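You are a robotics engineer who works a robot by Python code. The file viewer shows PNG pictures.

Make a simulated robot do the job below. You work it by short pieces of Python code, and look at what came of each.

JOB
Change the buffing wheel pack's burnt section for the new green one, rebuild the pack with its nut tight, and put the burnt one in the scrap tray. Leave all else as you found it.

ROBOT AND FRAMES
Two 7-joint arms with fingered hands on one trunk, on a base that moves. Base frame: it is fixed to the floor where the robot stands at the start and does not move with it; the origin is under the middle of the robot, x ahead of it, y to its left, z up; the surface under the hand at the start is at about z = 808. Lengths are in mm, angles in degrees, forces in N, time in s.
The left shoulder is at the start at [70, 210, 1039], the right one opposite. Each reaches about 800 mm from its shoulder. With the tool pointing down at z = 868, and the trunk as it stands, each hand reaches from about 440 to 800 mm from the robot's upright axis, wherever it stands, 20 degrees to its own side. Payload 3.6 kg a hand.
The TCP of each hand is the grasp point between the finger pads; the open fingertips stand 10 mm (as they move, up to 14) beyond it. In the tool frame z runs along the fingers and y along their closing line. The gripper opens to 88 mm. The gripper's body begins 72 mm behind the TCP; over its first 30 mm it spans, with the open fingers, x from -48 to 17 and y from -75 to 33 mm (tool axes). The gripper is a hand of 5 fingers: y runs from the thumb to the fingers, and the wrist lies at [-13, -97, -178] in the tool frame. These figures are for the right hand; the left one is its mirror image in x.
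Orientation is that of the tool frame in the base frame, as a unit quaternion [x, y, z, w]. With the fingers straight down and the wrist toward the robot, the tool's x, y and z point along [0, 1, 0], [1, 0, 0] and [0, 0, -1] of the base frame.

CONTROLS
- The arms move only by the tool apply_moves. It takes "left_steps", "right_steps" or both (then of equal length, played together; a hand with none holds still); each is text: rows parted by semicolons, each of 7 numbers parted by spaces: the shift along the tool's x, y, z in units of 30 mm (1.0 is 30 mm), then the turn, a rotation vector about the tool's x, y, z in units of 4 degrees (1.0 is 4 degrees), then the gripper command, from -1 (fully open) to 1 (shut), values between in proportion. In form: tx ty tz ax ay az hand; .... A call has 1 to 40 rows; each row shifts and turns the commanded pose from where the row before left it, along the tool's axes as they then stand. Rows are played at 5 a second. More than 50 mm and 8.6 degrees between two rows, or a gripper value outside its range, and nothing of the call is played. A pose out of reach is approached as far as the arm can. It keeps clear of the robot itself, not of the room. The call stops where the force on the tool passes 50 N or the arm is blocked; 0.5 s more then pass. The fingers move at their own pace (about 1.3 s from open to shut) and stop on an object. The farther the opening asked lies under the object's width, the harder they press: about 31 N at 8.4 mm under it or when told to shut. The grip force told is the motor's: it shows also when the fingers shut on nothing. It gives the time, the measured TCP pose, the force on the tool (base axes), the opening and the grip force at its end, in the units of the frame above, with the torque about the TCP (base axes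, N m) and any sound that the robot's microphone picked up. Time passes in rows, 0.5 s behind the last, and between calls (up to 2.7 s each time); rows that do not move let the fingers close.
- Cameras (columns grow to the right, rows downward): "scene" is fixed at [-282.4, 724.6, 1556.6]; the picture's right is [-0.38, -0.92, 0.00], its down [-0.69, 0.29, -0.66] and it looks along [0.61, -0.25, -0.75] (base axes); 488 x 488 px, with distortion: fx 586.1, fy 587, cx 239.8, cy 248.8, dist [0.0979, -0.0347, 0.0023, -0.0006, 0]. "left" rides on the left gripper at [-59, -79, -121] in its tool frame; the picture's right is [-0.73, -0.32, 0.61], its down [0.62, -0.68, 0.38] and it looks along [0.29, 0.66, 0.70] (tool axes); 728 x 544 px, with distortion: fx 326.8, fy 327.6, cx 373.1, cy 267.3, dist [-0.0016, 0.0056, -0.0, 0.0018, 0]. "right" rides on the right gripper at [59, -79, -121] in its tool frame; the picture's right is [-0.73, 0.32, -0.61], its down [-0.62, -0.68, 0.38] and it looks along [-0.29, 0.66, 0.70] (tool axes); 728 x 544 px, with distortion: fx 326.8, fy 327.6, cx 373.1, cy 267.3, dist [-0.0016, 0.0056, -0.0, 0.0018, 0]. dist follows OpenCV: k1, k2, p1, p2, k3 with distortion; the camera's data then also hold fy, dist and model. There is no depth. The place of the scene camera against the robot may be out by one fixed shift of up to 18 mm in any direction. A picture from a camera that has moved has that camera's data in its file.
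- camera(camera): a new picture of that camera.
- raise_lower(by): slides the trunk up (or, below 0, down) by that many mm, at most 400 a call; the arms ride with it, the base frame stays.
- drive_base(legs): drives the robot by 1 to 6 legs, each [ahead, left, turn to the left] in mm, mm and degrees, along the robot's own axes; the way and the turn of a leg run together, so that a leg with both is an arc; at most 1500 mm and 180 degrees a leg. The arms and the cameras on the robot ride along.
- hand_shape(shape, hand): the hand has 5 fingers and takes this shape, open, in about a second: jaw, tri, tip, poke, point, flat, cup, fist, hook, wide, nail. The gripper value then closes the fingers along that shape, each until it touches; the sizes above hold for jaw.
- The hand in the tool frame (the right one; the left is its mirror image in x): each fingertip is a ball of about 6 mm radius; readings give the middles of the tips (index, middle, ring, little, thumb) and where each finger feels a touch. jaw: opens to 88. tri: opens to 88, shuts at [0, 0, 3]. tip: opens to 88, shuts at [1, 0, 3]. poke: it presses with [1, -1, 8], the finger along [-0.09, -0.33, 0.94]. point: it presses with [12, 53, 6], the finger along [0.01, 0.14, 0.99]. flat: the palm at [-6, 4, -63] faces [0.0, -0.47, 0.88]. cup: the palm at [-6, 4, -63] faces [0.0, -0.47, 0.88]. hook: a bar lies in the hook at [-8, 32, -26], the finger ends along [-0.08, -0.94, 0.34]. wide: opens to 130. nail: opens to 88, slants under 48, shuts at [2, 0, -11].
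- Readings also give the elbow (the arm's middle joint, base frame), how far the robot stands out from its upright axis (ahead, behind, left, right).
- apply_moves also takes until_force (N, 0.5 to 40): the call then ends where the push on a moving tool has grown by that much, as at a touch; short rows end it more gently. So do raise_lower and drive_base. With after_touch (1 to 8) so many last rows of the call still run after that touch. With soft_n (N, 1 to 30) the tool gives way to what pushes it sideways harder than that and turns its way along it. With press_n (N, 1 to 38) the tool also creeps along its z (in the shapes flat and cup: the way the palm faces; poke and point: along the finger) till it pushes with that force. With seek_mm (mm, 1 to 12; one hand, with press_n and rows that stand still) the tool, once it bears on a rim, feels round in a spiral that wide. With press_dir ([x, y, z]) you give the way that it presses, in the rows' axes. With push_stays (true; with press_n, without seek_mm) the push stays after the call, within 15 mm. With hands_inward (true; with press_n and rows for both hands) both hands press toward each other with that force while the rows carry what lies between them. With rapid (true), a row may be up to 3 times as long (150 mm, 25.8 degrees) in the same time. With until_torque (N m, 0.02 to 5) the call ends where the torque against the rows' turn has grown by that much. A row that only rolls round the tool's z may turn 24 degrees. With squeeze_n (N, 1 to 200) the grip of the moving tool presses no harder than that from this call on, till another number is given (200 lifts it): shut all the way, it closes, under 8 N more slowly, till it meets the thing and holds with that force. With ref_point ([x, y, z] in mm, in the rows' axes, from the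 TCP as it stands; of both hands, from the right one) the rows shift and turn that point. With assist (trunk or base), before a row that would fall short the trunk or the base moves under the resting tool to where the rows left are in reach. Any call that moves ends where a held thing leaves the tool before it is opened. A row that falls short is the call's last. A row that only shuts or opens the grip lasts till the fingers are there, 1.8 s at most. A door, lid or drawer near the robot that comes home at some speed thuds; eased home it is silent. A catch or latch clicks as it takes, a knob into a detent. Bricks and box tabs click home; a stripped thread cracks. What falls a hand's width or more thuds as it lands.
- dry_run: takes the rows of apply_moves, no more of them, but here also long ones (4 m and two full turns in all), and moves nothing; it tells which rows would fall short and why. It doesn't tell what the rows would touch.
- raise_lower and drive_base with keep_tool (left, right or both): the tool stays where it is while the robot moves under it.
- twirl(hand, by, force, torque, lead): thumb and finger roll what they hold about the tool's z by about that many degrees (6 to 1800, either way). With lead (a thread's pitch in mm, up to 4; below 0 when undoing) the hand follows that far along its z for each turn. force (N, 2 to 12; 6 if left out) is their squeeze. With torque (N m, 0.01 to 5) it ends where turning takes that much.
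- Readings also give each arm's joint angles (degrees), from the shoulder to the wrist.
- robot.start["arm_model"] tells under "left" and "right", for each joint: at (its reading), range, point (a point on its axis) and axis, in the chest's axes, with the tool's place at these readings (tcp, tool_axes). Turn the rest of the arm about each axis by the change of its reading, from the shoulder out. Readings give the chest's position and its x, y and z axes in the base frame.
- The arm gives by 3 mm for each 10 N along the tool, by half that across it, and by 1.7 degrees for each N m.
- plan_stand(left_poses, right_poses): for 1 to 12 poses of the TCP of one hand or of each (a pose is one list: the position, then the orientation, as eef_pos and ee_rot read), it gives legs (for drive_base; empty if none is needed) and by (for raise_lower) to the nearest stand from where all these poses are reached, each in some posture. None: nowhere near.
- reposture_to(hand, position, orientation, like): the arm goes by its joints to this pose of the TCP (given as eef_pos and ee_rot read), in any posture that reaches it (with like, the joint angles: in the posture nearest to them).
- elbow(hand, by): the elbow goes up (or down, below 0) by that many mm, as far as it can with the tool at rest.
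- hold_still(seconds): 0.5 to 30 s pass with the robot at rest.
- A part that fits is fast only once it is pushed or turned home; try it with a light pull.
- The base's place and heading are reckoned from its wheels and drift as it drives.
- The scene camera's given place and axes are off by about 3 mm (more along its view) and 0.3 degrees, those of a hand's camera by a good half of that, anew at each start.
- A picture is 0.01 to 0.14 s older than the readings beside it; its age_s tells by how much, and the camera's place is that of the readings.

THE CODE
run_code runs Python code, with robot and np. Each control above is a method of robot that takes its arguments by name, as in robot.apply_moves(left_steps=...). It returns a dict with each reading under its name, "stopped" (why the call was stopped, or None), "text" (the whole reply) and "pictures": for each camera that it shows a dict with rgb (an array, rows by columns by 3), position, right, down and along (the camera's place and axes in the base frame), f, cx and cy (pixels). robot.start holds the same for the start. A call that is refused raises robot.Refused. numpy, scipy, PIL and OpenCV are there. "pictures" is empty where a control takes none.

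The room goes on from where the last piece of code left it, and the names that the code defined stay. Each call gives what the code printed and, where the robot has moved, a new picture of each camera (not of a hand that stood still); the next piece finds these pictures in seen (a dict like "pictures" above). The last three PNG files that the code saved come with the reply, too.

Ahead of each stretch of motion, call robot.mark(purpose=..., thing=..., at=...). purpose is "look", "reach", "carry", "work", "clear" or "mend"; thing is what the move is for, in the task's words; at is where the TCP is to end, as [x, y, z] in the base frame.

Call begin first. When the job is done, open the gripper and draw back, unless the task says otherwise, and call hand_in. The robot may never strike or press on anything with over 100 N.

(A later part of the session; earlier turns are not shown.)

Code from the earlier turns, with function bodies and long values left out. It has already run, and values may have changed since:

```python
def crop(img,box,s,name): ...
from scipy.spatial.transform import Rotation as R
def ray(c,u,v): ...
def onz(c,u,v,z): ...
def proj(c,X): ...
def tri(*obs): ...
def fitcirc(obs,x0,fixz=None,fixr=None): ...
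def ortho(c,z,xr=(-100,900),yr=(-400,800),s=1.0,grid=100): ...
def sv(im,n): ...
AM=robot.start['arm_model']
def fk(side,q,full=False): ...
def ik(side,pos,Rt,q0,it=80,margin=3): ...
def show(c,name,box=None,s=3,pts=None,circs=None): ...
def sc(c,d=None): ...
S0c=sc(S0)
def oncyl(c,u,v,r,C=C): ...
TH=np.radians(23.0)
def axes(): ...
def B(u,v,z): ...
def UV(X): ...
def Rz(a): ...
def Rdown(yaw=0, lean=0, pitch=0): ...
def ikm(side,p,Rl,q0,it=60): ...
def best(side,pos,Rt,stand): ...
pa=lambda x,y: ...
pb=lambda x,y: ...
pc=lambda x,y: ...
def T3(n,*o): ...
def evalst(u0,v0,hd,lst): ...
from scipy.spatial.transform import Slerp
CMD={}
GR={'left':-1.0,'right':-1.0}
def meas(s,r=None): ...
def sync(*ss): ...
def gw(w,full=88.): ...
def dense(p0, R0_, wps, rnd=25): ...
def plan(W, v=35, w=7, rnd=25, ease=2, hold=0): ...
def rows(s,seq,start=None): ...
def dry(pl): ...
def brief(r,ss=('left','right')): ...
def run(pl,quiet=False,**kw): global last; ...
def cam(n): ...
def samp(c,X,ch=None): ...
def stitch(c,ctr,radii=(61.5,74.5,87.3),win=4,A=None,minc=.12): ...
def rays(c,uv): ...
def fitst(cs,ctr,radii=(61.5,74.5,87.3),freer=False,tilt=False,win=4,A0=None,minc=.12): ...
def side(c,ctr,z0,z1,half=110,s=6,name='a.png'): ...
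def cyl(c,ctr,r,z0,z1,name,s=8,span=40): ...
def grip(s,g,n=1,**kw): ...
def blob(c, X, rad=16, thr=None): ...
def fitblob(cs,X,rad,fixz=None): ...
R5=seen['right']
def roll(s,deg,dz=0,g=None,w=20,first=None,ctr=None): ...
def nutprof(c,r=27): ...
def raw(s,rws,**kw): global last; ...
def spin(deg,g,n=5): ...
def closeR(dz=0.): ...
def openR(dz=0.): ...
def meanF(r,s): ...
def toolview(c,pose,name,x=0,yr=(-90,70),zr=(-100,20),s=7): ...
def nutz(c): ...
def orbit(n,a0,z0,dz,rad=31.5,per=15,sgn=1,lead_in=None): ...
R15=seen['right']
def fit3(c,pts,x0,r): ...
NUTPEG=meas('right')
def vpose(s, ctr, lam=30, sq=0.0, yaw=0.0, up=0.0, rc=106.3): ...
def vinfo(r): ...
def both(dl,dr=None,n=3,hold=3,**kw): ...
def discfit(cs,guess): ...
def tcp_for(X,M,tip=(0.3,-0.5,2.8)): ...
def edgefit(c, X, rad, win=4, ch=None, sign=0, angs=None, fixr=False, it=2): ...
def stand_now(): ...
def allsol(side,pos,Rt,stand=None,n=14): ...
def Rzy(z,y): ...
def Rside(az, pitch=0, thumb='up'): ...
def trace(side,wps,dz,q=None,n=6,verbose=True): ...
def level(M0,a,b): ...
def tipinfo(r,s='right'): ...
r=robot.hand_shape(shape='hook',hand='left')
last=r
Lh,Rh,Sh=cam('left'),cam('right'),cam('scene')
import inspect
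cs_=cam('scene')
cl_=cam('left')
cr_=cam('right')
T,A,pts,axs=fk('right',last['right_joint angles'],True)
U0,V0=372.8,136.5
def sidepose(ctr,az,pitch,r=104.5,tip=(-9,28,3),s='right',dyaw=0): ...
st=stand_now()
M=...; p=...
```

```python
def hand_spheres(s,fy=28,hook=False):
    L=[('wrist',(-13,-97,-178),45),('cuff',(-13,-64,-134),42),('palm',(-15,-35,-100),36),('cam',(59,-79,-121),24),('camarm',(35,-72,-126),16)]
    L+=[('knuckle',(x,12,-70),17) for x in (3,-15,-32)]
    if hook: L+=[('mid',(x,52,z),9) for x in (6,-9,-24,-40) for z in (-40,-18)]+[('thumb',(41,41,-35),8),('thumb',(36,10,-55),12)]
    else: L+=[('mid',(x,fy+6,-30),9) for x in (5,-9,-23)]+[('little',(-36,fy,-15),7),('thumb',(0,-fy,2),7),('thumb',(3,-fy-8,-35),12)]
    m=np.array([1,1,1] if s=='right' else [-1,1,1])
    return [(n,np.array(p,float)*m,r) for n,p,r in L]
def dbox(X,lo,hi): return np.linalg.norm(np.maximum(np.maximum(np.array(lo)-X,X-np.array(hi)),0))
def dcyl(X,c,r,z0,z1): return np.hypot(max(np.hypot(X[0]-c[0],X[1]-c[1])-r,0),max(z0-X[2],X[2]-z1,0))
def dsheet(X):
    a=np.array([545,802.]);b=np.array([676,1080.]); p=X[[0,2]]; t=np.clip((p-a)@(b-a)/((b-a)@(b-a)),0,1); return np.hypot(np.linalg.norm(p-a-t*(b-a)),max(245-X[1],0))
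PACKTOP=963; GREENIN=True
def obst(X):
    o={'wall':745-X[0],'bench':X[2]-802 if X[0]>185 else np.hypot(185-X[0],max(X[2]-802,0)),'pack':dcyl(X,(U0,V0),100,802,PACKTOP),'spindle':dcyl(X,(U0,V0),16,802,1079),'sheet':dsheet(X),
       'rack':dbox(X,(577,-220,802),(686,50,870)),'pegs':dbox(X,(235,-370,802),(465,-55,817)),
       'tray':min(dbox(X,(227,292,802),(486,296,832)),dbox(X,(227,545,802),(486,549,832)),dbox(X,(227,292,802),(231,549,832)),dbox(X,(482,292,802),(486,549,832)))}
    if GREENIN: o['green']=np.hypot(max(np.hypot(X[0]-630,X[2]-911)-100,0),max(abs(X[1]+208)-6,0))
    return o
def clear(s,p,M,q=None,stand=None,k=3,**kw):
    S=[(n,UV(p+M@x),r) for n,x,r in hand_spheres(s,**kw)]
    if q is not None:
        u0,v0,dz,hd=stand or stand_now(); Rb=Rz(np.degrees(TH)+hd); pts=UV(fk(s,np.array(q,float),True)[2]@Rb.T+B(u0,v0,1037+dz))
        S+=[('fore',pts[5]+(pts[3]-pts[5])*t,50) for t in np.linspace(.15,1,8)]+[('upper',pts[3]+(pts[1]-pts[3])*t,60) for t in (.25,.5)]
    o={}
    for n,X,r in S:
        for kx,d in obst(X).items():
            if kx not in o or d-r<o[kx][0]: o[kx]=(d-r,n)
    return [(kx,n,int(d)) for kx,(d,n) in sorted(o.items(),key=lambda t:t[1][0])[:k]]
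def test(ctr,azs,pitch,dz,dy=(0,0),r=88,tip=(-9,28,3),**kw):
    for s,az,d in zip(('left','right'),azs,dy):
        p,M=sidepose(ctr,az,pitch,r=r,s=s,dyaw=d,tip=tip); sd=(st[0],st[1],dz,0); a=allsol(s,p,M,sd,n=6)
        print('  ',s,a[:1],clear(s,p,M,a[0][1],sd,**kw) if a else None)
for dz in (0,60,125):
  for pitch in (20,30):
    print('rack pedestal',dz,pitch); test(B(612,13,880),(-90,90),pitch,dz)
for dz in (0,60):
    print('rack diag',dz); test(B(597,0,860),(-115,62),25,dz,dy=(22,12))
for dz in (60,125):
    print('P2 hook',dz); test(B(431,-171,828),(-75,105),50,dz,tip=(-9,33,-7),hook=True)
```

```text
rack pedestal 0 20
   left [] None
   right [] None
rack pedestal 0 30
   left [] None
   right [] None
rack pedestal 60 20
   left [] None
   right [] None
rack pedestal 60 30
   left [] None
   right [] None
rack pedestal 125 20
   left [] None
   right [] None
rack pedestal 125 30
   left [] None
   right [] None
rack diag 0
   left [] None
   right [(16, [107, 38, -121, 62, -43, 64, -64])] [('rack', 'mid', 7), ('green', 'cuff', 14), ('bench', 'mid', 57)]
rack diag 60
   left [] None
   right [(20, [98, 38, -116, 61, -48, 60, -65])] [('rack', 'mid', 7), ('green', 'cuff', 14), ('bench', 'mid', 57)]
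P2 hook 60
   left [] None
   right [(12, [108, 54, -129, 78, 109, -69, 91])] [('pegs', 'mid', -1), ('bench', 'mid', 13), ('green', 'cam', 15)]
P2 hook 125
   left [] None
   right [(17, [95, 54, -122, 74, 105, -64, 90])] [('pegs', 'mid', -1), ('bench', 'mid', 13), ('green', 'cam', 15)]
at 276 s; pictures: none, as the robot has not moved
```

```python
print([l for l in last['text'].split('\n') if l.startswith(('stands','trunk','robot'))])
def quick(s,p,M,sd):
    u0,v0,dz,hd=sd; Rb=Rz(np.degrees(TH)+hd); ch=B(u0,v0,1037+dz); rg=np.array(AM[s]['range'])
    q=ikm(s,Rb.T@(p-ch),Rb.T@M,[95,40,-115,75,-60,55,-50],it=50)
    if q is None: return -1,None
    return int(np.minimum(q-rg[:,0],rg[:,1]-q).min()),q
for ctr in ((605,13,880),):
  for dz in (-50,0,60,125):
    for pitch in (15,30,45):
        row=[]
        for dr in (50,60,70,80):
            row.append([quick(s,*sidepose(B(*ctr),sg*90,pitch,r=88,s=s,dyaw=sg*(dr-90)),(st[0],st[1],dz,0))[0] for s,sg in(('left',-1),('right',1))])
        print(ctr,dz,pitch,row)
```

```text
['trunk travel left (down, up): [-698.0, 242.0]', 'robot x, y, heading: [-123.3, 85.3, 23.0]', 'stands out: [507.0, 267.0, 571.0, 311.0]']
(605, 13, 880) -50 15 [[33, 26], [29, 19], [22, 9], [7, -1]]
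(605, 13, 880) -50 30 [[14, 13], [9, 8], [-1, 0], [-1, -1]]
(605, 13, 880) -50 45 [[-1, -1], [-1, -1], [-1, -1], [-1, -1]]
(605, 13, 880) 0 15 [[36, 30], [32, 24], [26, 14], [13, -1]]
(605, 13, 880) 0 30 [[19, 18], [15, 13], [5, 6], [-1, -1]]
(605, 13, 880) 0 45 [[-1, 1], [-1, 0], [-1, -1], [-1, -1]]
(605, 13, 880) 60 15 [[38, 34], [36, 27], [29, 17], [16, -1]]
(605, 13, 880) 60 30 [[23, 22], [20, 18], [12, 12], [-1, -1]]
(605, 13, 880) 60 45 [[-1, 7], [-1, 4], [-1, 0], [-1, -1]]
(605, 13, 880) 125 15 [[37, 38], [35, 31], [30, 19], [-1, -1]]
(605, 13, 880) 125 30 [[24, 27], [21, 22], [-1, 15], [-1, -1]]
(605, 13, 880) 125 45 [[-1, 11], [-1, 8], [-1, -1], [-1, -1]]
at 276 s; pictures: none, as the robot has not moved
```

```python
import linecache
def vis(c,X):
    p=proj(c,np.array([X]))[0]; d=(X-c['position'])@c['along']; return d>0 and 0<p[0]<c['rgb'].shape[1] and 0<p[1]<c['rgb'].shape[0], int(np.linalg.norm(X-c['position'])), p.round().astype(int).tolist()
for n,c in [(n,v) for n,v in globals().items() if isinstance(v,dict) and 'rgb' in v and n[0] in 'LR']:
    ok,d,p=vis(c,B(605,13,870))
    if ok: print(n,d,p,UV(c['position']).round().tolist())
def rackpts(): return np.array([B(u,v,870) for v in (48,28,-2,-21,-51,-71,-100,-120,-149,-169) for u in (577,686)])
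show(R5,'a.png',s=1.7,pts=rackpts()); show(R15,'b.png',s=1.7,pts=rackpts()); show(S0c,'c.png',(240,0,488,160),s=5,pts=rackpts())
```

```text
L0 403 [490, 141] [370.0, 194.0, 1144.0]
R1 449 [52, 192] [392.0, -91.0, 1252.0]
L1 585 [541, 237] [371.0, 193.0, 1375.0]
R2 471 [300, 268] [347.0, 106.0, 1254.0]
L2 715 [630, 95] [251.0, 375.0, 1376.0]
L3 593 [332, 179] [249.0, 385.0, 1166.0]
R3 472 [304, 267] [345.0, 108.0, 1252.0]
R4 487 [414, 327] [280.0, 172.0, 1197.0]
L4 593 [332, 179] [250.0, 385.0, 1166.0]
R7 482 [289, 196] [362.0, 233.0, 1223.0]
L5 594 [332, 179] [248.0, 385.0, 1166.0]
L6 593 [332, 179] [249.0, 384.0, 1166.0]
L7 594 [332, 179] [248.0, 385.0, 1166.0]
L8 592 [333, 179] [251.0, 385.0, 1166.0]
L9 593 [333, 179] [250.0, 385.0, 1166.0]
L10 593 [333, 179] [250.0, 385.0, 1166.0]
L11 593 [333, 179] [249.0, 384.0, 1166.0]
L12 593 [333, 179] [249.0, 384.0, 1166.0]
L13 593 [333, 178] [250.0, 386.0, 1166.0]
L14 593 [333, 180] [249.0, 383.0, 1167.0]
R14 494 [415, 461] [278.0, 110.0, 1228.0]
L17 482 [522, 152] [292.0, 281.0, 1120.0]
R17 398 [408, 217] [294.0, -6.0, 1117.0]
L18 451 [495, 161] [297.0, 239.0, 1112.0]
R18 391 [440, 226] [298.0, 33.0, 1112.0]
L19 453 [487, 171] [296.0, 230.0, 1122.0]
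R19 404 [443, 238] [296.0, 43.0, 1128.0]
R20 505 [432, 328] [286.0, 160.0, 1233.0]
L20 589 [332, 183] [251.0, 383.0, 1163.0]
L21 589 [332, 182] [251.0, 383.0, 1163.0]
R21 504 [428, 328] [291.0, 158.0, 1238.0]
R22 324 [294, 8] [350.0, -150.0, 988.0]
R23 473 [295, 285] [269.0, 56.0, 1200.0]
R24 492 [241, 370] [223.0, 160.0, 1142.0]
L25 590 [331, 182] [250.0, 384.0, 1163.0]
R25 440 [275, 384] [224.0, 157.0, 1038.0]
R26 444 [272, 382] [221.0, 156.0, 1042.0]
L26 591 [331, 184] [248.0, 381.0, 1164.0]
R27 449 [265, 379] [220.0, 156.0, 1053.0]
L27 590 [332, 183] [250.0, 382.0, 1163.0]
Lh 589 [332, 183] [250.0, 382.0, 1163.0]
Rh 492 [207, 360] [218.0, 155.0, 1139.0]
at 276 s; pictures: a.png, b.png, c.png
```

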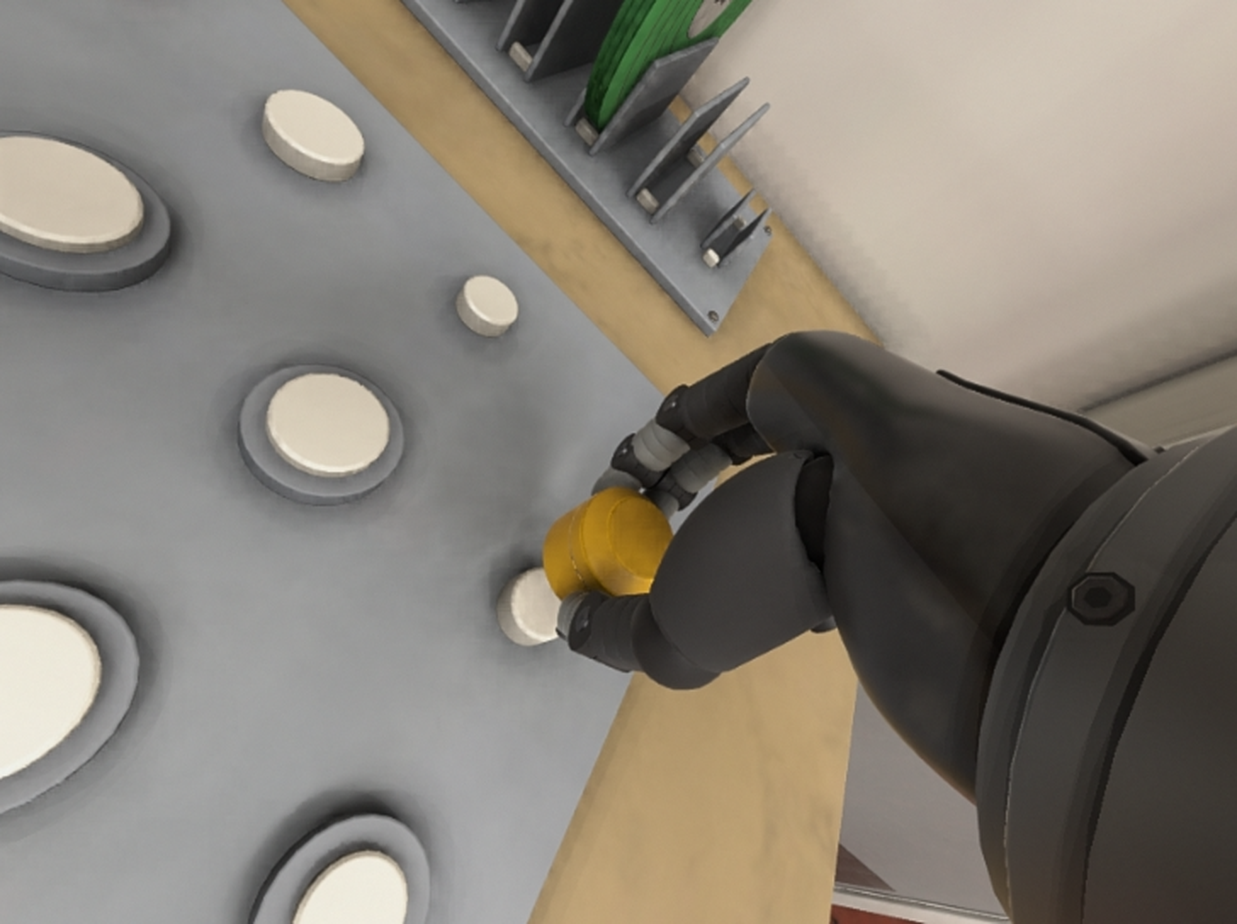

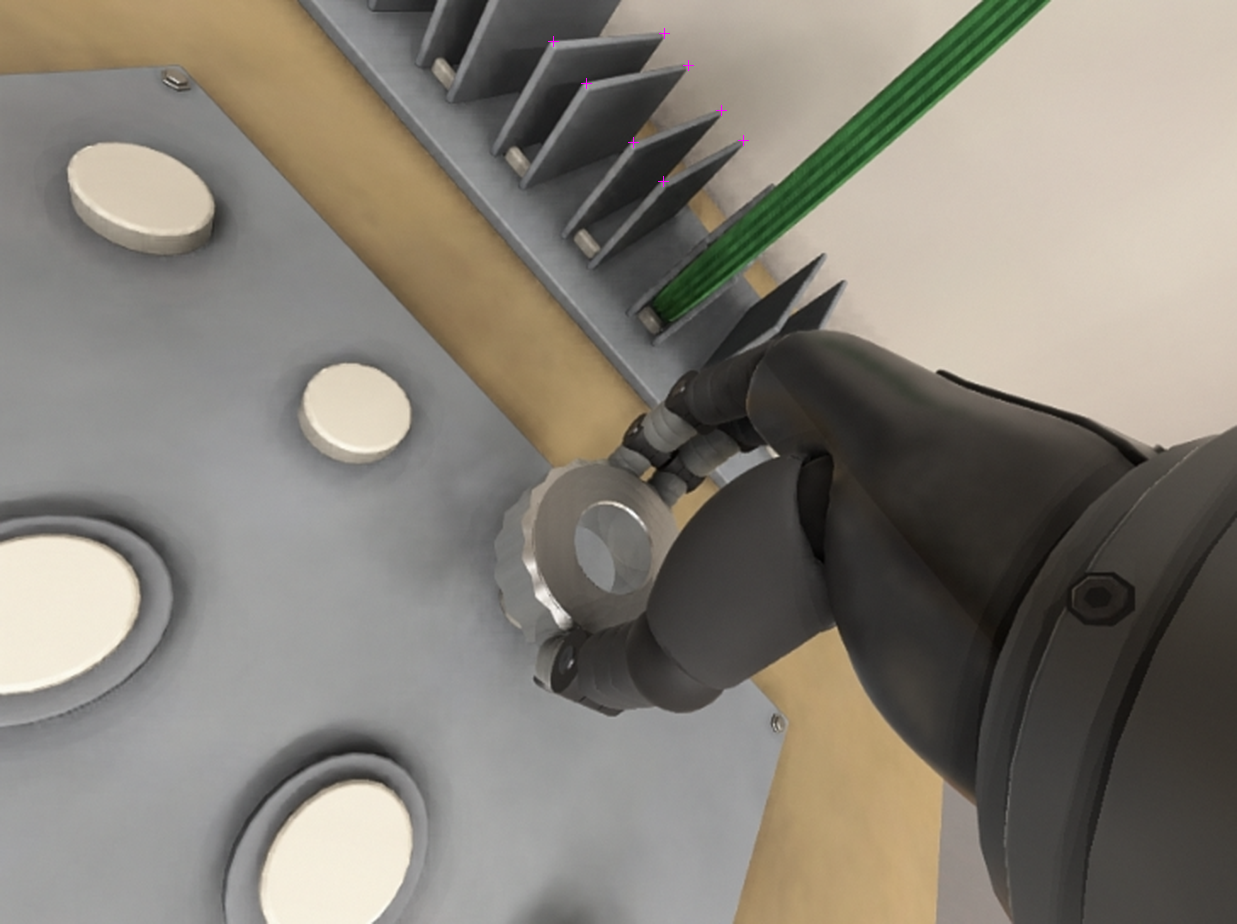

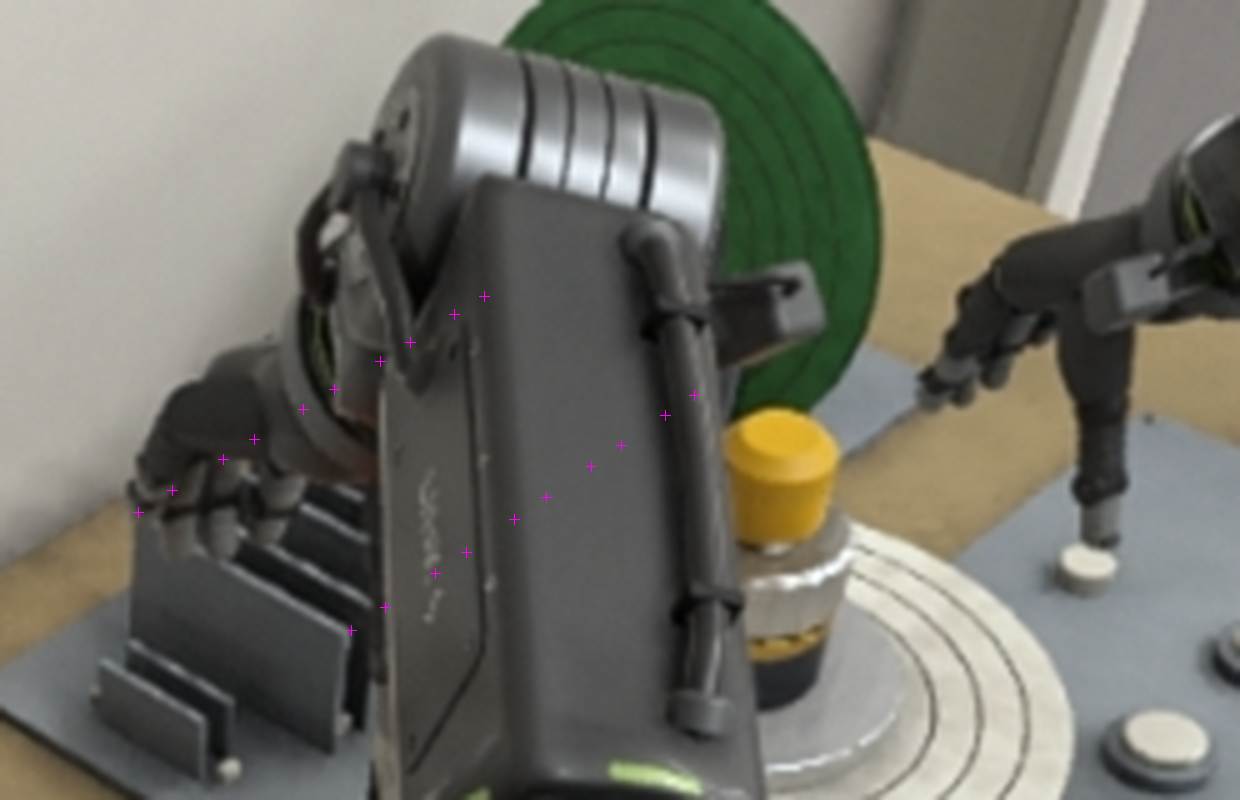

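```python
print(UV(NUTPEG[0]), UV(NUTPEG[1].T))
for dz in (125,90):
  for yaw,lean in ((10,0),(25,0),(40,0),(10,10),(40,-15),(60,-20)):
    print(dz,yaw,lean,allsol('right',B(606,13,885),Rdown(yaw,lean),(st[0],st[1],dz,0),n=6)[:2],'|',allsol('right',B(432,-254,821),Rdown(yaw,lean),(st[0],st[1],dz,0),n=6)[:1])
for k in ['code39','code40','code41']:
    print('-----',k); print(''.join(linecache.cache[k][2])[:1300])
```

```text
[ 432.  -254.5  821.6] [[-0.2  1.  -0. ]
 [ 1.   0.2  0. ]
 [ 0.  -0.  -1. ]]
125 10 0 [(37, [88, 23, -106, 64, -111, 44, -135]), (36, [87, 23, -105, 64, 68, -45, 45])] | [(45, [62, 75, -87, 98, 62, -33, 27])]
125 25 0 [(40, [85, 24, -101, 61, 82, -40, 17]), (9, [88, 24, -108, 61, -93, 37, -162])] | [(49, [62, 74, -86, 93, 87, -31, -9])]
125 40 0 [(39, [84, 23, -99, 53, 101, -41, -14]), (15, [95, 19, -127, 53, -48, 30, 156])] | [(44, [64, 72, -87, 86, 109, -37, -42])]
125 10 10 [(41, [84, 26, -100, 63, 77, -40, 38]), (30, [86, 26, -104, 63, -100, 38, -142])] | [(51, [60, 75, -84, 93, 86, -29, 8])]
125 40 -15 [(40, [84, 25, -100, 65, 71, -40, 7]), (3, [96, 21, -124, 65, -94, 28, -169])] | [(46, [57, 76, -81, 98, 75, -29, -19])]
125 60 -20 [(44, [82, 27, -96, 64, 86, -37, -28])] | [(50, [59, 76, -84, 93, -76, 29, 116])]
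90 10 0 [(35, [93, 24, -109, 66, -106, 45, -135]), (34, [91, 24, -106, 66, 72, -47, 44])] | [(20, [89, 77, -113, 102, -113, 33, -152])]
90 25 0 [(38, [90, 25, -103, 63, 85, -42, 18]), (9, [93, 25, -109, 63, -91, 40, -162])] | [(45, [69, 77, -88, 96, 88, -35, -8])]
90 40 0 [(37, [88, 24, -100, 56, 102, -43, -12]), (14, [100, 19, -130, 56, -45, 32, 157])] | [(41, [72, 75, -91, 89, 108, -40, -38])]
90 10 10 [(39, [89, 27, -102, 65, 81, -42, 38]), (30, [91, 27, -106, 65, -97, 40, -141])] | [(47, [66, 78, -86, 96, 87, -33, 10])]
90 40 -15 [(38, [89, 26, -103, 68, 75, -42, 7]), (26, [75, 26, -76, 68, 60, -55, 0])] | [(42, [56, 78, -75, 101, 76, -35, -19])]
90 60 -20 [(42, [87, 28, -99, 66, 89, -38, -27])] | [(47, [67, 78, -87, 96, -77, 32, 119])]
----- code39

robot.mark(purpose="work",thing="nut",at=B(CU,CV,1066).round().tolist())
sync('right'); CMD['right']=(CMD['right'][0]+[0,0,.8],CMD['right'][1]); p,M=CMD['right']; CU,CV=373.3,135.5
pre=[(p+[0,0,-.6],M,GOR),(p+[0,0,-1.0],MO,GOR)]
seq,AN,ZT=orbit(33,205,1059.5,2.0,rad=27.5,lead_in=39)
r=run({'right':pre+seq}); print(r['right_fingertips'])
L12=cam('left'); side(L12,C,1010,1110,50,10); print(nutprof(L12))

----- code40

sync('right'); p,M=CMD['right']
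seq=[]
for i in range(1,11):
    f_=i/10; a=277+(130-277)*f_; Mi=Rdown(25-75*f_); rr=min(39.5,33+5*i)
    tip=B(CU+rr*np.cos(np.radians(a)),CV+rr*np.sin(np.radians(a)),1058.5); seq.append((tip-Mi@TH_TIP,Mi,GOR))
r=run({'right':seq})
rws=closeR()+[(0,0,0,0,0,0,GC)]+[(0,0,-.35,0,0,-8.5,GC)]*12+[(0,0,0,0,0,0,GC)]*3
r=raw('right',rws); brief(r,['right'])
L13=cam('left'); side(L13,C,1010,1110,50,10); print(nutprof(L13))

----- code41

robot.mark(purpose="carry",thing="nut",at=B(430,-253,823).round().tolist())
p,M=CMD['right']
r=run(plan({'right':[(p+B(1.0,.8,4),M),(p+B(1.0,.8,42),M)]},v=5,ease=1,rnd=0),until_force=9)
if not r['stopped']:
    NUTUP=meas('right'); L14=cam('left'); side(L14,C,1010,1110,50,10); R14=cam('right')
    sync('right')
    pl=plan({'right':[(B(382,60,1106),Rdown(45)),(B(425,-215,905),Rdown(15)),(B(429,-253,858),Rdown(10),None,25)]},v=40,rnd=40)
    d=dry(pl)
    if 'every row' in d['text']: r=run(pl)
at 276 s; pictures: none, as the robot has not moved
```

```python
sync(); GR['right']=gw(66)
MN=Rdown(-5)
pl=plan({'right':[(B(375,60,1112),Rdown(38,-40)),(B(415,-170,990),Rdown(5,-8)),(B(432,-254,900),MN),(B(432,-254,862),MN,None,20)]},v=40,rnd=40)
d=dry(pl)
tr=trace('right',[(w[0],w[1]) for w in pl['right'][2::3]],125,n=2,verbose=False)
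for w,t in zip(pl['right'][2::3],tr): print(UV(w[0]).round(),t[:2],clear('right',w[0],w[1],t[1]))
```

```text
{'right': 17} every row is in reach
right fingertips at the last pose, as now bent (base frame): [[548.0, -43.0, 860.0], [554.0, -55.0, 860.0], [559.0, -69.0, 863.0], [561.0, -83.0, 880.0], [445.0, -81.0, 863.0]]
[ 375.   65. 1108.] (13, [148, 17, -126, 130, -111, 62, -118]) [('spindle', 'mid', 42), ('pack', 'thumb', 136), ('bench', 'thumb', 297)]
[ 389.  -22. 1068.] (11, [139, 38, -129, 132, -116, 66, -117]) [('spindle', 'knuckle', 100), ('pack', 'thumb', 118), ('green', 'little', 240)]
[ 407. -124. 1014.] (12, [124, 63, -124, 128, -121, 66, -124]) [('green', 'little', 132), ('pack', 'cam', 158), ('spindle', 'cam', 165)]
[ 422. -204.  953.] (18, [104, 76, -112, 118, -122, 58, -129]) [('green', 'mid', 79), ('pegs', 'thumb', 126), ('bench', 'thumb', 141)]
[ 432. -254.  881.] (28, [82, 78, -100, 107, -126, 46, -129]) [('pegs', 'thumb', 55), ('green', 'mid', 65), ('bench', 'thumb', 70)]
at 276 s; pictures: scene
```

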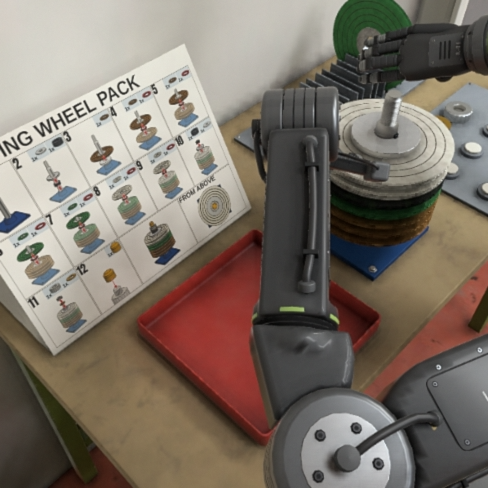

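```python
robot.mark(purpose="reach",thing="nut",at=NUTPEG[0].round().tolist())
pl=plan({'right':[(B(375,60,1112),Rdown(38,-40)),(B(415,-170,990),Rdown(5,-8)),(B(432,-254,905),MN),(B(432,-254,878),MN,None,20)]},v=40,rnd=40)
r=run(pl,quiet=True)
last=robot.hand_shape(shape='tri',hand='right'); GR['right']=-1; brief(last,['right']); sync('right')
R28=cam('right')
show(R28,'a.png',(230,200,450,400),5,circs=[(*B(432,-253.5,0)[:2],828.5,24.5),(*B(432,-253.5,0)[:2],828.5,12.5),(*B(432,-171,0)[:2],834.5,28)])
```

```text
right uvz [ 435.3 -254.5  876.1] err [ 3.3 -0.5 -1.9] [ 0.2  0.1 -0.2] F [-0.1 -0.1 -0.4] T [-0.0, -0.01, 0.0] w 82.7 gf 0.0 q [100.1, 75.7, -121.5, 107.0, -126.5, 42.0, -123.9] elb [  89.9 -373.2 1162.9]
t 281.7 chest [ -78.2  126.4 1161.4] stopped None ['stops so far: 1']
at 282 s; pictures: scene, right, a.png
```

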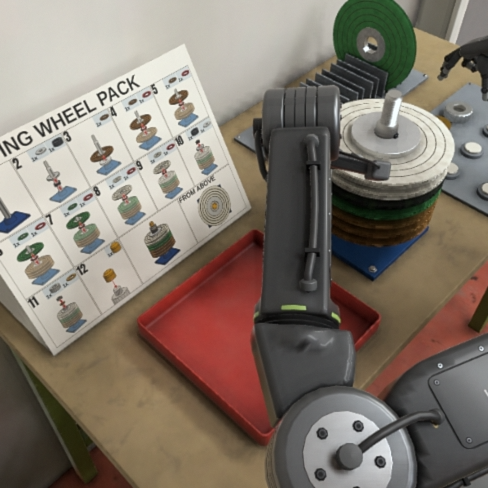

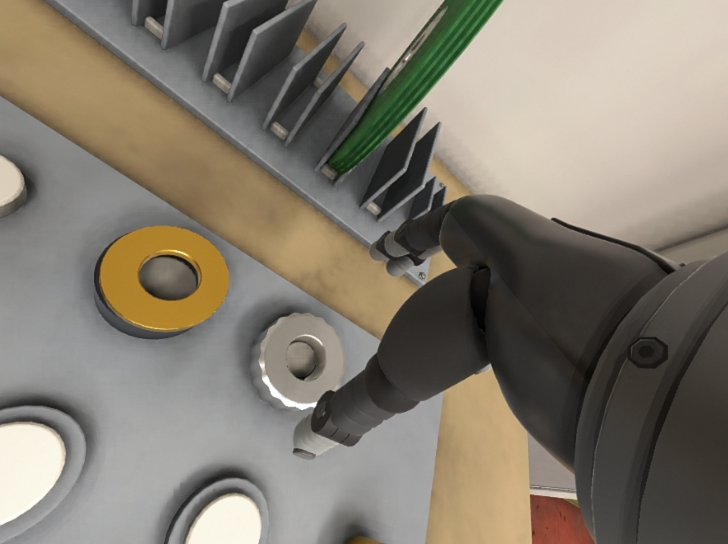

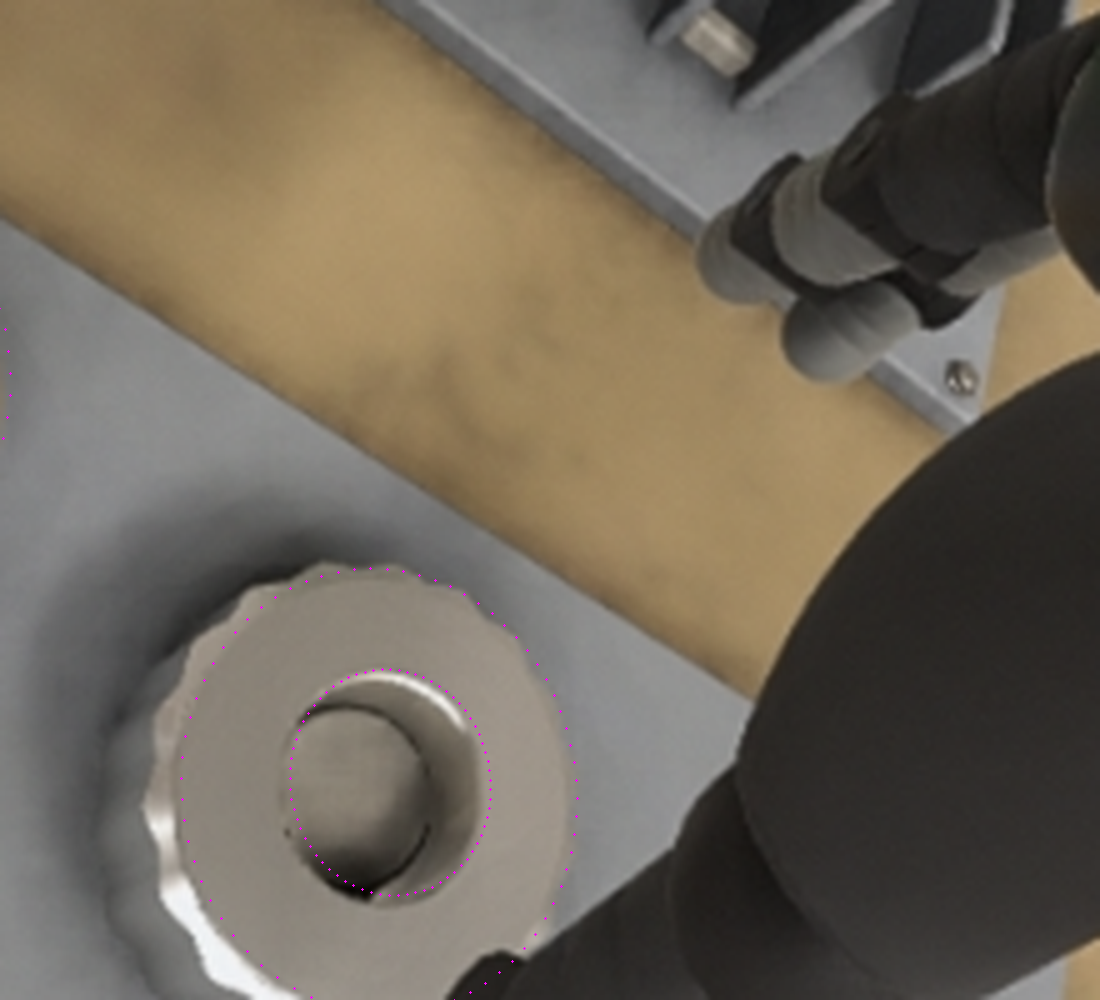

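```python
r=run(plan({'right':[(B(430.8,-254.5,850),MN,gw(68),16),(B(430.8,-254.5,822),MN,gw(68),9)]},ease=1,rnd=5),quiet=True)
r=grip('right',gw(30),squeeze_n=18); tipinfo(r)
NUTG=meas('right')
if 40<r['right_grip_width']<58:
    robot.mark(purpose="carry",thing="nut",at=B(606,13,884).round().tolist())
    p,M=CMD['right']
    pl=plan({'right':[(p+[0,0,18],M,None,8),(p+B(0,15,75),M,None,30),(B(520,-75,935),Rdown(0)),(B(606,13,925),Rdown(0)),(B(606,13,900),Rdown(0),None,15)]},v=40,rnd=30)
    for w in pl['right'][3::3]: print(UV(w[0]).round(),clear('right',w[0],w[1]))
    d=dry(pl)
    if 'every row' in d['text']: r=run(pl)
```

```text
right uvz [ 430.2 -254.6  821. ] err [-0.6 -0.1 -1. ] [ 0.2  0.1 -0.3] F [ 1.8 -1.3  0.1] T [-0.01, 0.0, -0.04] w 44.5 gf 17.6 q [91.4, 73.1, -122.1, 103.6, -136.5, 35.7, -114.9] elb [ 103.6 -370.6 1149.3]
t 284.9 chest [ -77.9  126.2 1161.4] stopped None ['left_mean force: [0.02, -0.1, 0.21]', 'right_mean force: [0.92, 0.19, 0.02]', 'right_touch: [[7.7, 27.0, 3.0], [-6.6, 26.2, 3.0], -, -, [1.4, -26.9, 3.4]]', "right joints allow a turn about the tool's z of: [120.0, -10.0]", 'stops so far: 1']
tips [[7.8, 30.0, 3.1], [-7.4, 29.1, 2.8], [-21.6, -6.8, -51.7], [0.8, -29.9, 3.2]] touch [[7.7, 27.0, 3.0], [-6.6, 26.2, 3.0], None, None, [1.4, -26.9, 3.4]]
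 uvz [[460.8, -249.7, 817.9], [458.5, -264.7, 818.1], [421.5, -275.7, 872.6], [400.5, -251.0, 817.9]]
[ 431. -253.  845.] [('pegs', 'thumb', 19), ('bench', 'thumb', 34), ('green', 'mid', 68)]
[ 452. -201.  906.] [('green', 'mid', 37), ('pegs', 'thumb', 79), ('bench', 'thumb', 94)]
[ 505. -103.  929.] [('green', 'little', 55), ('rack', 'little', 79), ('pack', 'cam', 98)]
[577. -17. 928.] [('rack', 'thumb', 55), ('pack', 'cam', 79), ('spindle', 'cam', 116)]
[606.  13. 905.] [('rack', 'thumb', 25), ('pack', 'cam', 67), ('bench', 'thumb', 93)]
{'right': 17} every row is in reach
right fingertips at the last pose, as now bent (base frame): [[575.0, 268.0, 896.0], [580.0, 254.0, 897.0], [553.0, 228.0, 951.0], [557.0, 219.0, 956.0], [523.0, 238.0, 896.0]]
right uvz [603.4  13.1 899.5] err [-2.6  0.1 -0.5] [-0.1 -0.2 -0.2] F [-0.1 -0.2 -3.3] T [0.02, 0.04, -0.05] w 43.6 gf 17.7 q [93.2, 22.5, -111.3, 69.1, -114.1, 49.5, -117.9] elb [ 283.8 -177.1 1164.1]
t 289.5 chest [ -77.9  127.7 1157. ] stopped None ['right_touch: [[7.4, 26.7, 2.7], [-6.2, 25.8, 2.8], -, -, [1.0, -25.7, 3.7]]', "right joints allow a turn about the tool's z of: [60.0, -30.0]", 'stops so far: 1']
at 290 s; pictures: scene, right
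```

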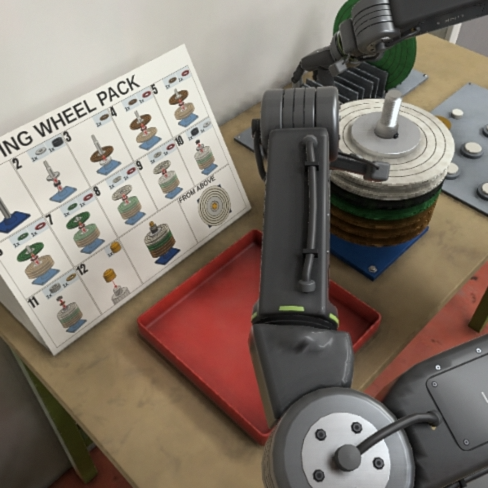

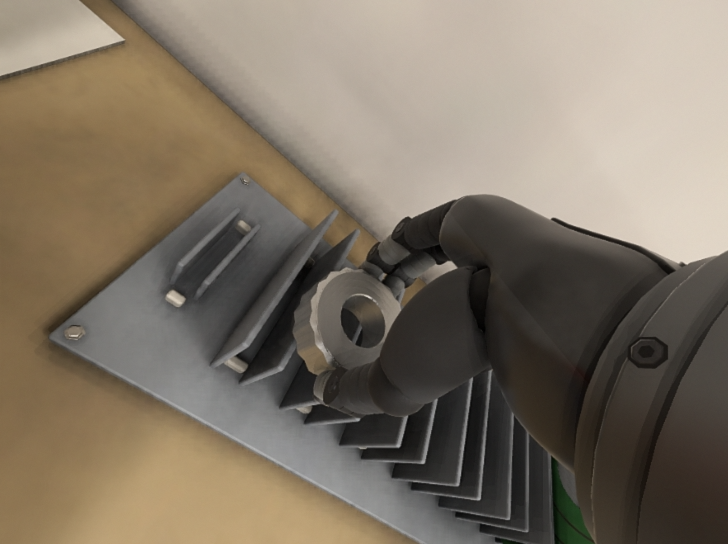

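```python
sync('right'); R29=cam('right'); p,M=CMD['right']
P_=np.array([B(u,v,870) for v in (48,28,-2,-21,-51) for u in (577,590,686)])
show(R29,'a.png',(200,190,460,460),4.5,pts=P_,circs=[(*(p+M@[1.5,1,0])[:2],p[2]+8,12.5),(*(p+M@[1.5,1,0])[:2],p[2]+8,24.5)])
```

```text
at 290 s; pictures: a.png
```

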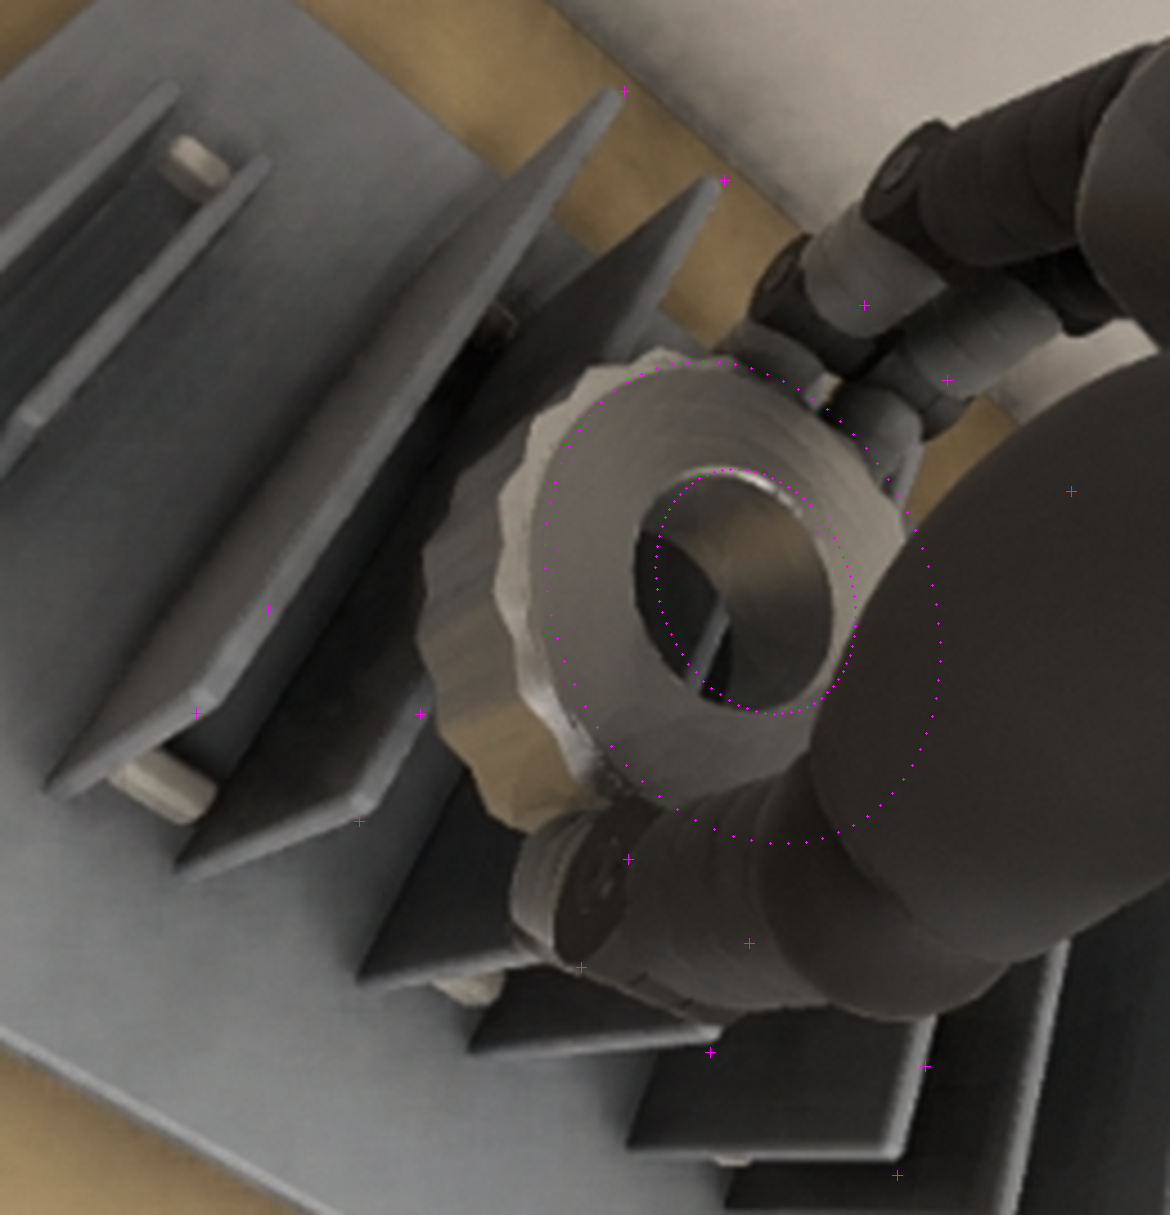

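```python
r=run(plan({'right':[(B(607.5,10.8,890),Rdown(0),None,5),(B(607.5,10.8,879),Rdown(0),None,2.5)]},ease=1,rnd=2),until_force=3.5)
```

```text
right uvz [608.9  12.6 882.3] err [1.4 1.8 3.3] [-0.   0.3  0.2] F [ 0.9 -1.  -0.5] T [-0.02, 0.06, -0.01] w 43.5 gf 18.1 q [90.8, 21.1, -111.3, 65.2, -113.6, 47.4, -119.9] elb [ 286.8 -169.4 1151. ]
t 291.3 chest [ -78.2  127.7 1157.1] stopped None ['right_touch: [[6.5, 27.1, 2.9], [-6.0, 26.4, 3.0], -, -, [0.6, -25.5, 3.7]]', "right joints allow a turn about the tool's z of: [60.0, -20.0]", 'stops so far: 1']
at 291 s; pictures: scene, right
```

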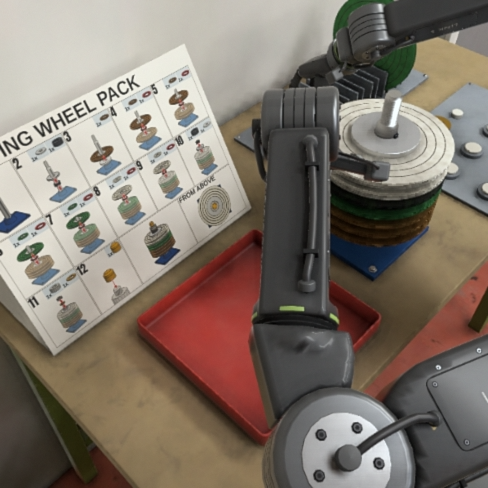

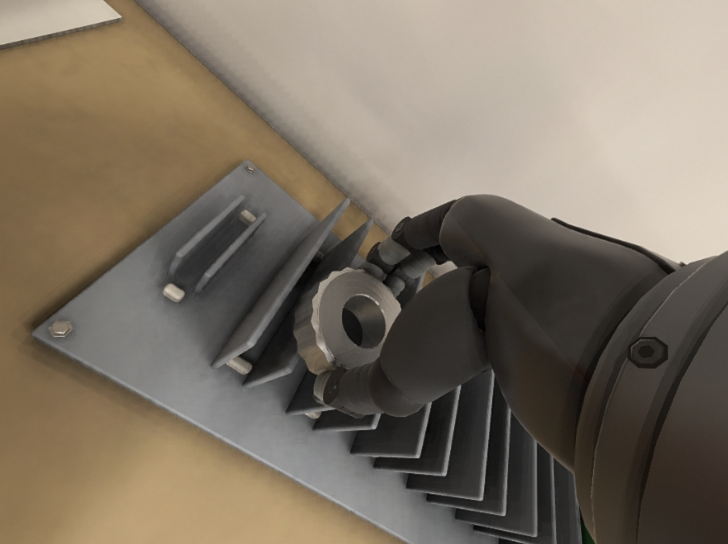

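```python
print(r['text'][-600:])
NUTRACK=meas('right'); sync()
PITCH=20; OPEN=54; FT=(-9,OPEN/2+6,3)
def sp(s,ctr,r,pos=90,dr=90,pitch=None,tip=None):
    sg=1 if s=='right' else -1
    return sidepose(ctr,sg*pos,PITCH if pitch is None else pitch,r=r,s=s,dyaw=sg*(dr-pos),tip=FT if tip is None else tip)
def mid(M0,M1,t): return Slerp([0,1],R.from_matrix(np.array([M0,M1])))(t).as_matrix()
def check(pl,step=3,dz=None,q0=None,**kw):
    qs={}
    for s in pl:
        W=pl[s][step-1::step]+[pl[s][-1]]
        tr=trace(s,[(w[0],w[1]) for w in W],stand_now()[2] if dz is None else dz,n=2,verbose=False,q=None if q0 is None else q0[s])
        for w,t in zip(W,tr): print(s[0],UV(w[0]).round().astype(int),t[:2],clear(s,w[0],w[1],t[1],**kw))
        qs[s]=tr[-1][1]
    return qs
PACKTOP=1003
G0=B(U0,V0,968)
pr,Mr=sp('right',G0,128); pl_,Ml=sp('left',G0,128)
p,M=CMD['right']; q,N=CMD['left']
W={'right':[(p+[0,0,50],M,gw(68),22),(B(490,-45,985),mid(M,Mr,.45)),(pr+B(10,-25,8),mid(M,Mr,.95)),(pr,Mr,None,20)],
   'left':[(q+B(0,-3,0),mid(N,Ml,.1),-1),(B(350,325,1035),mid(N,Ml,.5)),(pl_+B(0,20,8),mid(N,Ml,.95)),(pl_,Ml,None,20)]}
pl=plan(W,v=40,w=8,rnd=25); d=dry(pl); check(pl,fy=50)
```

```text
[-7.4, 29.1, 2.8], [-20.8, -4.5, -55.2], [-31.5, -3.5, -59.5], [0.8, -29.9, 3.2]]
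right_touch: [[6.5, 27.1, 2.9], [-6.0, 26.4, 3.0], -, -, [0.6, -25.5, 3.7]]
right_joint angles: [90.8, 21.1, -111.3, 65.2, -113.6, 47.4, -119.9]
right_elbow: [330.2, -43.9, 1151.0]
right joints allow a turn about the tool's z of: [60.0, -20.0]
trunk travel left (down, up): [-692.0, 248.0]
robot x, y, heading: [-123.3, 85.3, 23.0]
stands out: [747.0, 267.0, 571.0, 371.0]
chest position: [-121.9, 87.0, 1157.1]
chest axes: [[0.9194, 0.3933, -0.0031], [-0.3933, 0.9194, -0.0008], [0.0025, 0.0019, 1.0]]
stops so far: 1
{'right': 23, 'left': 23} every row is in reach
left fingertips at the last pose, as now bent (base frame): [[249.0, 408.0, 979.0], [236.0, 399.0, 974.0], [221.0, 395.0, 980.0], [204.0, 397.0, 992.0], [272.0, 444.0, 974.0]]
right fingertips at the last pose, as now bent (base frame): [[355.0, 160.0, 967.0], [341.0, 154.0, 968.0], [344.0, 110.0, 1020.0], [337.0, 102.0, 1020.0], [340.0, 176.0, 1024.0]]
r [606  11 925] (30, [96, 22, -112, 68, -109, 50, -121]) [('rack', 'thumb', 50), ('pack', 'cam', 56), ('wall', 'mid', 74)]
r [572  -5 949] (26, [102, 27, -115, 75, -98, 55, -113]) [('rack', 'little', 74), ('pack', 'cam', 86), ('wall', 'mid', 104)]
r [527 -27 969] (23, [109, 34, -120, 83, -85, 57, -104]) [('pack', 'thumb', 75), ('rack', 'little', 82), ('green', 'knuckle', 109)]
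r [485 -40 985] (21, [114, 41, -122, 89, -73, 60, -94]) [('pack', 'thumb', 64), ('green', 'mid', 98), ('rack', 'mid', 109)]
r [450 -30 994] (19, [115, 46, -122, 96, -66, 61, -81]) [('pack', 'thumb', 48), ('green', 'mid', 125), ('spindle', 'thumb', 126)]
r [ 417  -17 1002] (20, [114, 52, -120, 103, -60, 60, -67]) [('pack', 'thumb', 45), ('spindle', 'thumb', 109), ('pegs', 'little', 138)]
r [ 389   -1 1005] (22, [111, 57, -116, 110, -58, 57, -53]) [('pack', 'thumb', 44), ('spindle', 'thumb', 94), ('pegs', 'mid', 137)]
r [ 382   17 1000] (25, [107, 57, -112, 113, -60, 55, -47]) [('pack', 'thumb', 36), ('spindle', 'thumb', 77), ('pegs', 'mid', 133)]
l [ 339  339 1043] (20, [120, 74, -112, 123, 110, -58, -3]) [('pack', 'mid', 79), ('spindle', 'mid', 132), ('tray', 'little', 214)]
l [ 343  334 1041] (21, [121, 72, -114, 120, 110, -60, 18]) [('pack', 'mid', 81), ('spindle', 'mid', 144), ('tray', 'little', 200)]
l [ 347  329 1037] (20, [123, 69, -118, 117, 113, -61, 39]) [('pack', 'mid', 87), ('spindle', 'mid', 162), ('tray', 'little', 186)]
l [ 354  319 1032] (19, [121, 67, -118, 114, 115, -62, 60]) [('pack', 'mid', 92), ('spindle', 'thumb', 168), ('tray', 'little', 170)]
l [ 363  305 1024] (19, [118, 65, -119, 112, 118, -61, 81]) [('pack', 'thumb', 76), ('spindle', 'thumb', 138), ('tray', 'little', 152)]
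l [ 373  289 1015] (19, [114, 63, -117, 111, 121, -60, 103]) [('pack', 'thumb', 58), ('spindle', 'thumb', 112), ('tray', 'little', 135)]
l [ 382  270 1006] (21, [110, 61, -115, 111, 122, -58, 123]) [('pack', 'thumb', 43), ('spindle', 'thumb', 90), ('tray', 'little', 123)]
l [ 382  256 1000] (24, [108, 60, -114, 112, 121, -56, 130]) [('pack', 'thumb', 36), ('spindle', 'thumb', 77), ('tray', 'mid', 116)]
at 291 s; pictures: scene
```

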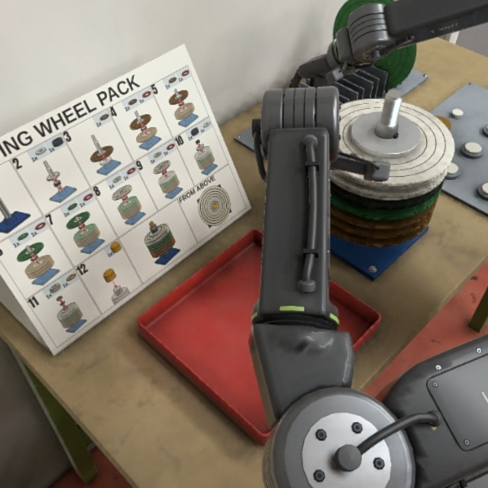

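```python
robot.mark(purpose="clear",thing="nut",at=B(600,10,945).round().tolist())
p,M=CMD['right']
r=grip('right',gw(68),quiet=True)
r=run(plan({'right':[(p+[0,0,25],M,None,14),(p+B(-12,-4,64),M,None,25)]},ease=1,rnd=10),quiet=True)
R30=cam('right')
robot.mark(purpose="reach",thing="white sections with flange",at=pr.round().tolist())
last=robot.hand_shape(shape='jaw',hand='right'); last=robot.hand_shape(shape='jaw',hand='left'); sync(); GR['left']=GR['right']=gw(OPEN)
p,M=CMD['right']; q,N=CMD['left']
W={'right':[(B(490,-45,985),mid(M,Mr,.45)),(pr+B(10,-25,8),mid(M,Mr,.95)),(pr,Mr,None,20)],
   'left':[(B(350,325,1035),mid(N,Ml,.45)),(pl_+B(0,20,8),mid(N,Ml,.95)),(pl_,Ml,None,20)]}
pl=plan(W,v=40,w=8,rnd=25); r=run(pl)
for s in('left','right'): tipinfo(r,s)
show(R30,'a.png',(150,200,400,420),4.5,circs=[(*B(610,15,0)[:2],891,24.5),(*B(610,15,0)[:2],891,12.5)],pts=P_)
```

```text
right uvz [382.6  19.6 999.6] err [ 0.8  2.6 -0.4] [-0.  -0.1  0. ] F [ 0.4 -0.6 -0.4] T [-0.01, 0.01, 0.0] w 54.2 gf 0.1 q [100.1, 58.7, -103.4, 112.6, -64.6, 58.0, -44.4] elb [ 170.8 -330.1 1185.4]
left uvz [ 383.5  255.7 1000.8] err [ 1.7 -0.3  0.8] [-0.  -0.   0.3] F [-0.3  0.7 -0.8] T [0.0, -0.04, 0.01] w 54.7 gf 0.0 q [84.9, 61.7, -84.5, 111.9, 110.4, -67.0, 135.7] elb [ 158.3  593.4 1145.7]
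t 302.5 chest [ -78.4  126.  1158.2] stopped None ["left joints allow a turn about the tool's z of: [200.0, -50.0]", "right joints allow a turn about the tool's z of: [60.0, -210.0]", 'stops so far: 1']
tips [[-5.0, 32.5, 2.8], [9.1, 33.2, 3.0], [22.2, 33.3, -0.4], [0.0, -32.7, 2.7]] touch None
 uvz [[388.5, 264.2, 969.3], [374.4, 264.1, 968.6], [361.3, 267.3, 969.6], [383.5, 242.0, 1030.6]]
tips [[4.4, 32.7, 4.7], [-8.4, 33.8, 2.9], [-23.3, 33.8, -0.6], [1.0, -33.3, 2.3]] touch None
 uvz [[387.0, 12.8, 967.3], [374.2, 10.7, 966.8], [359.3, 7.4, 968.0], [383.5, 33.2, 1030.1]]
at 302 s; pictures: scene, right, left, a.png
```

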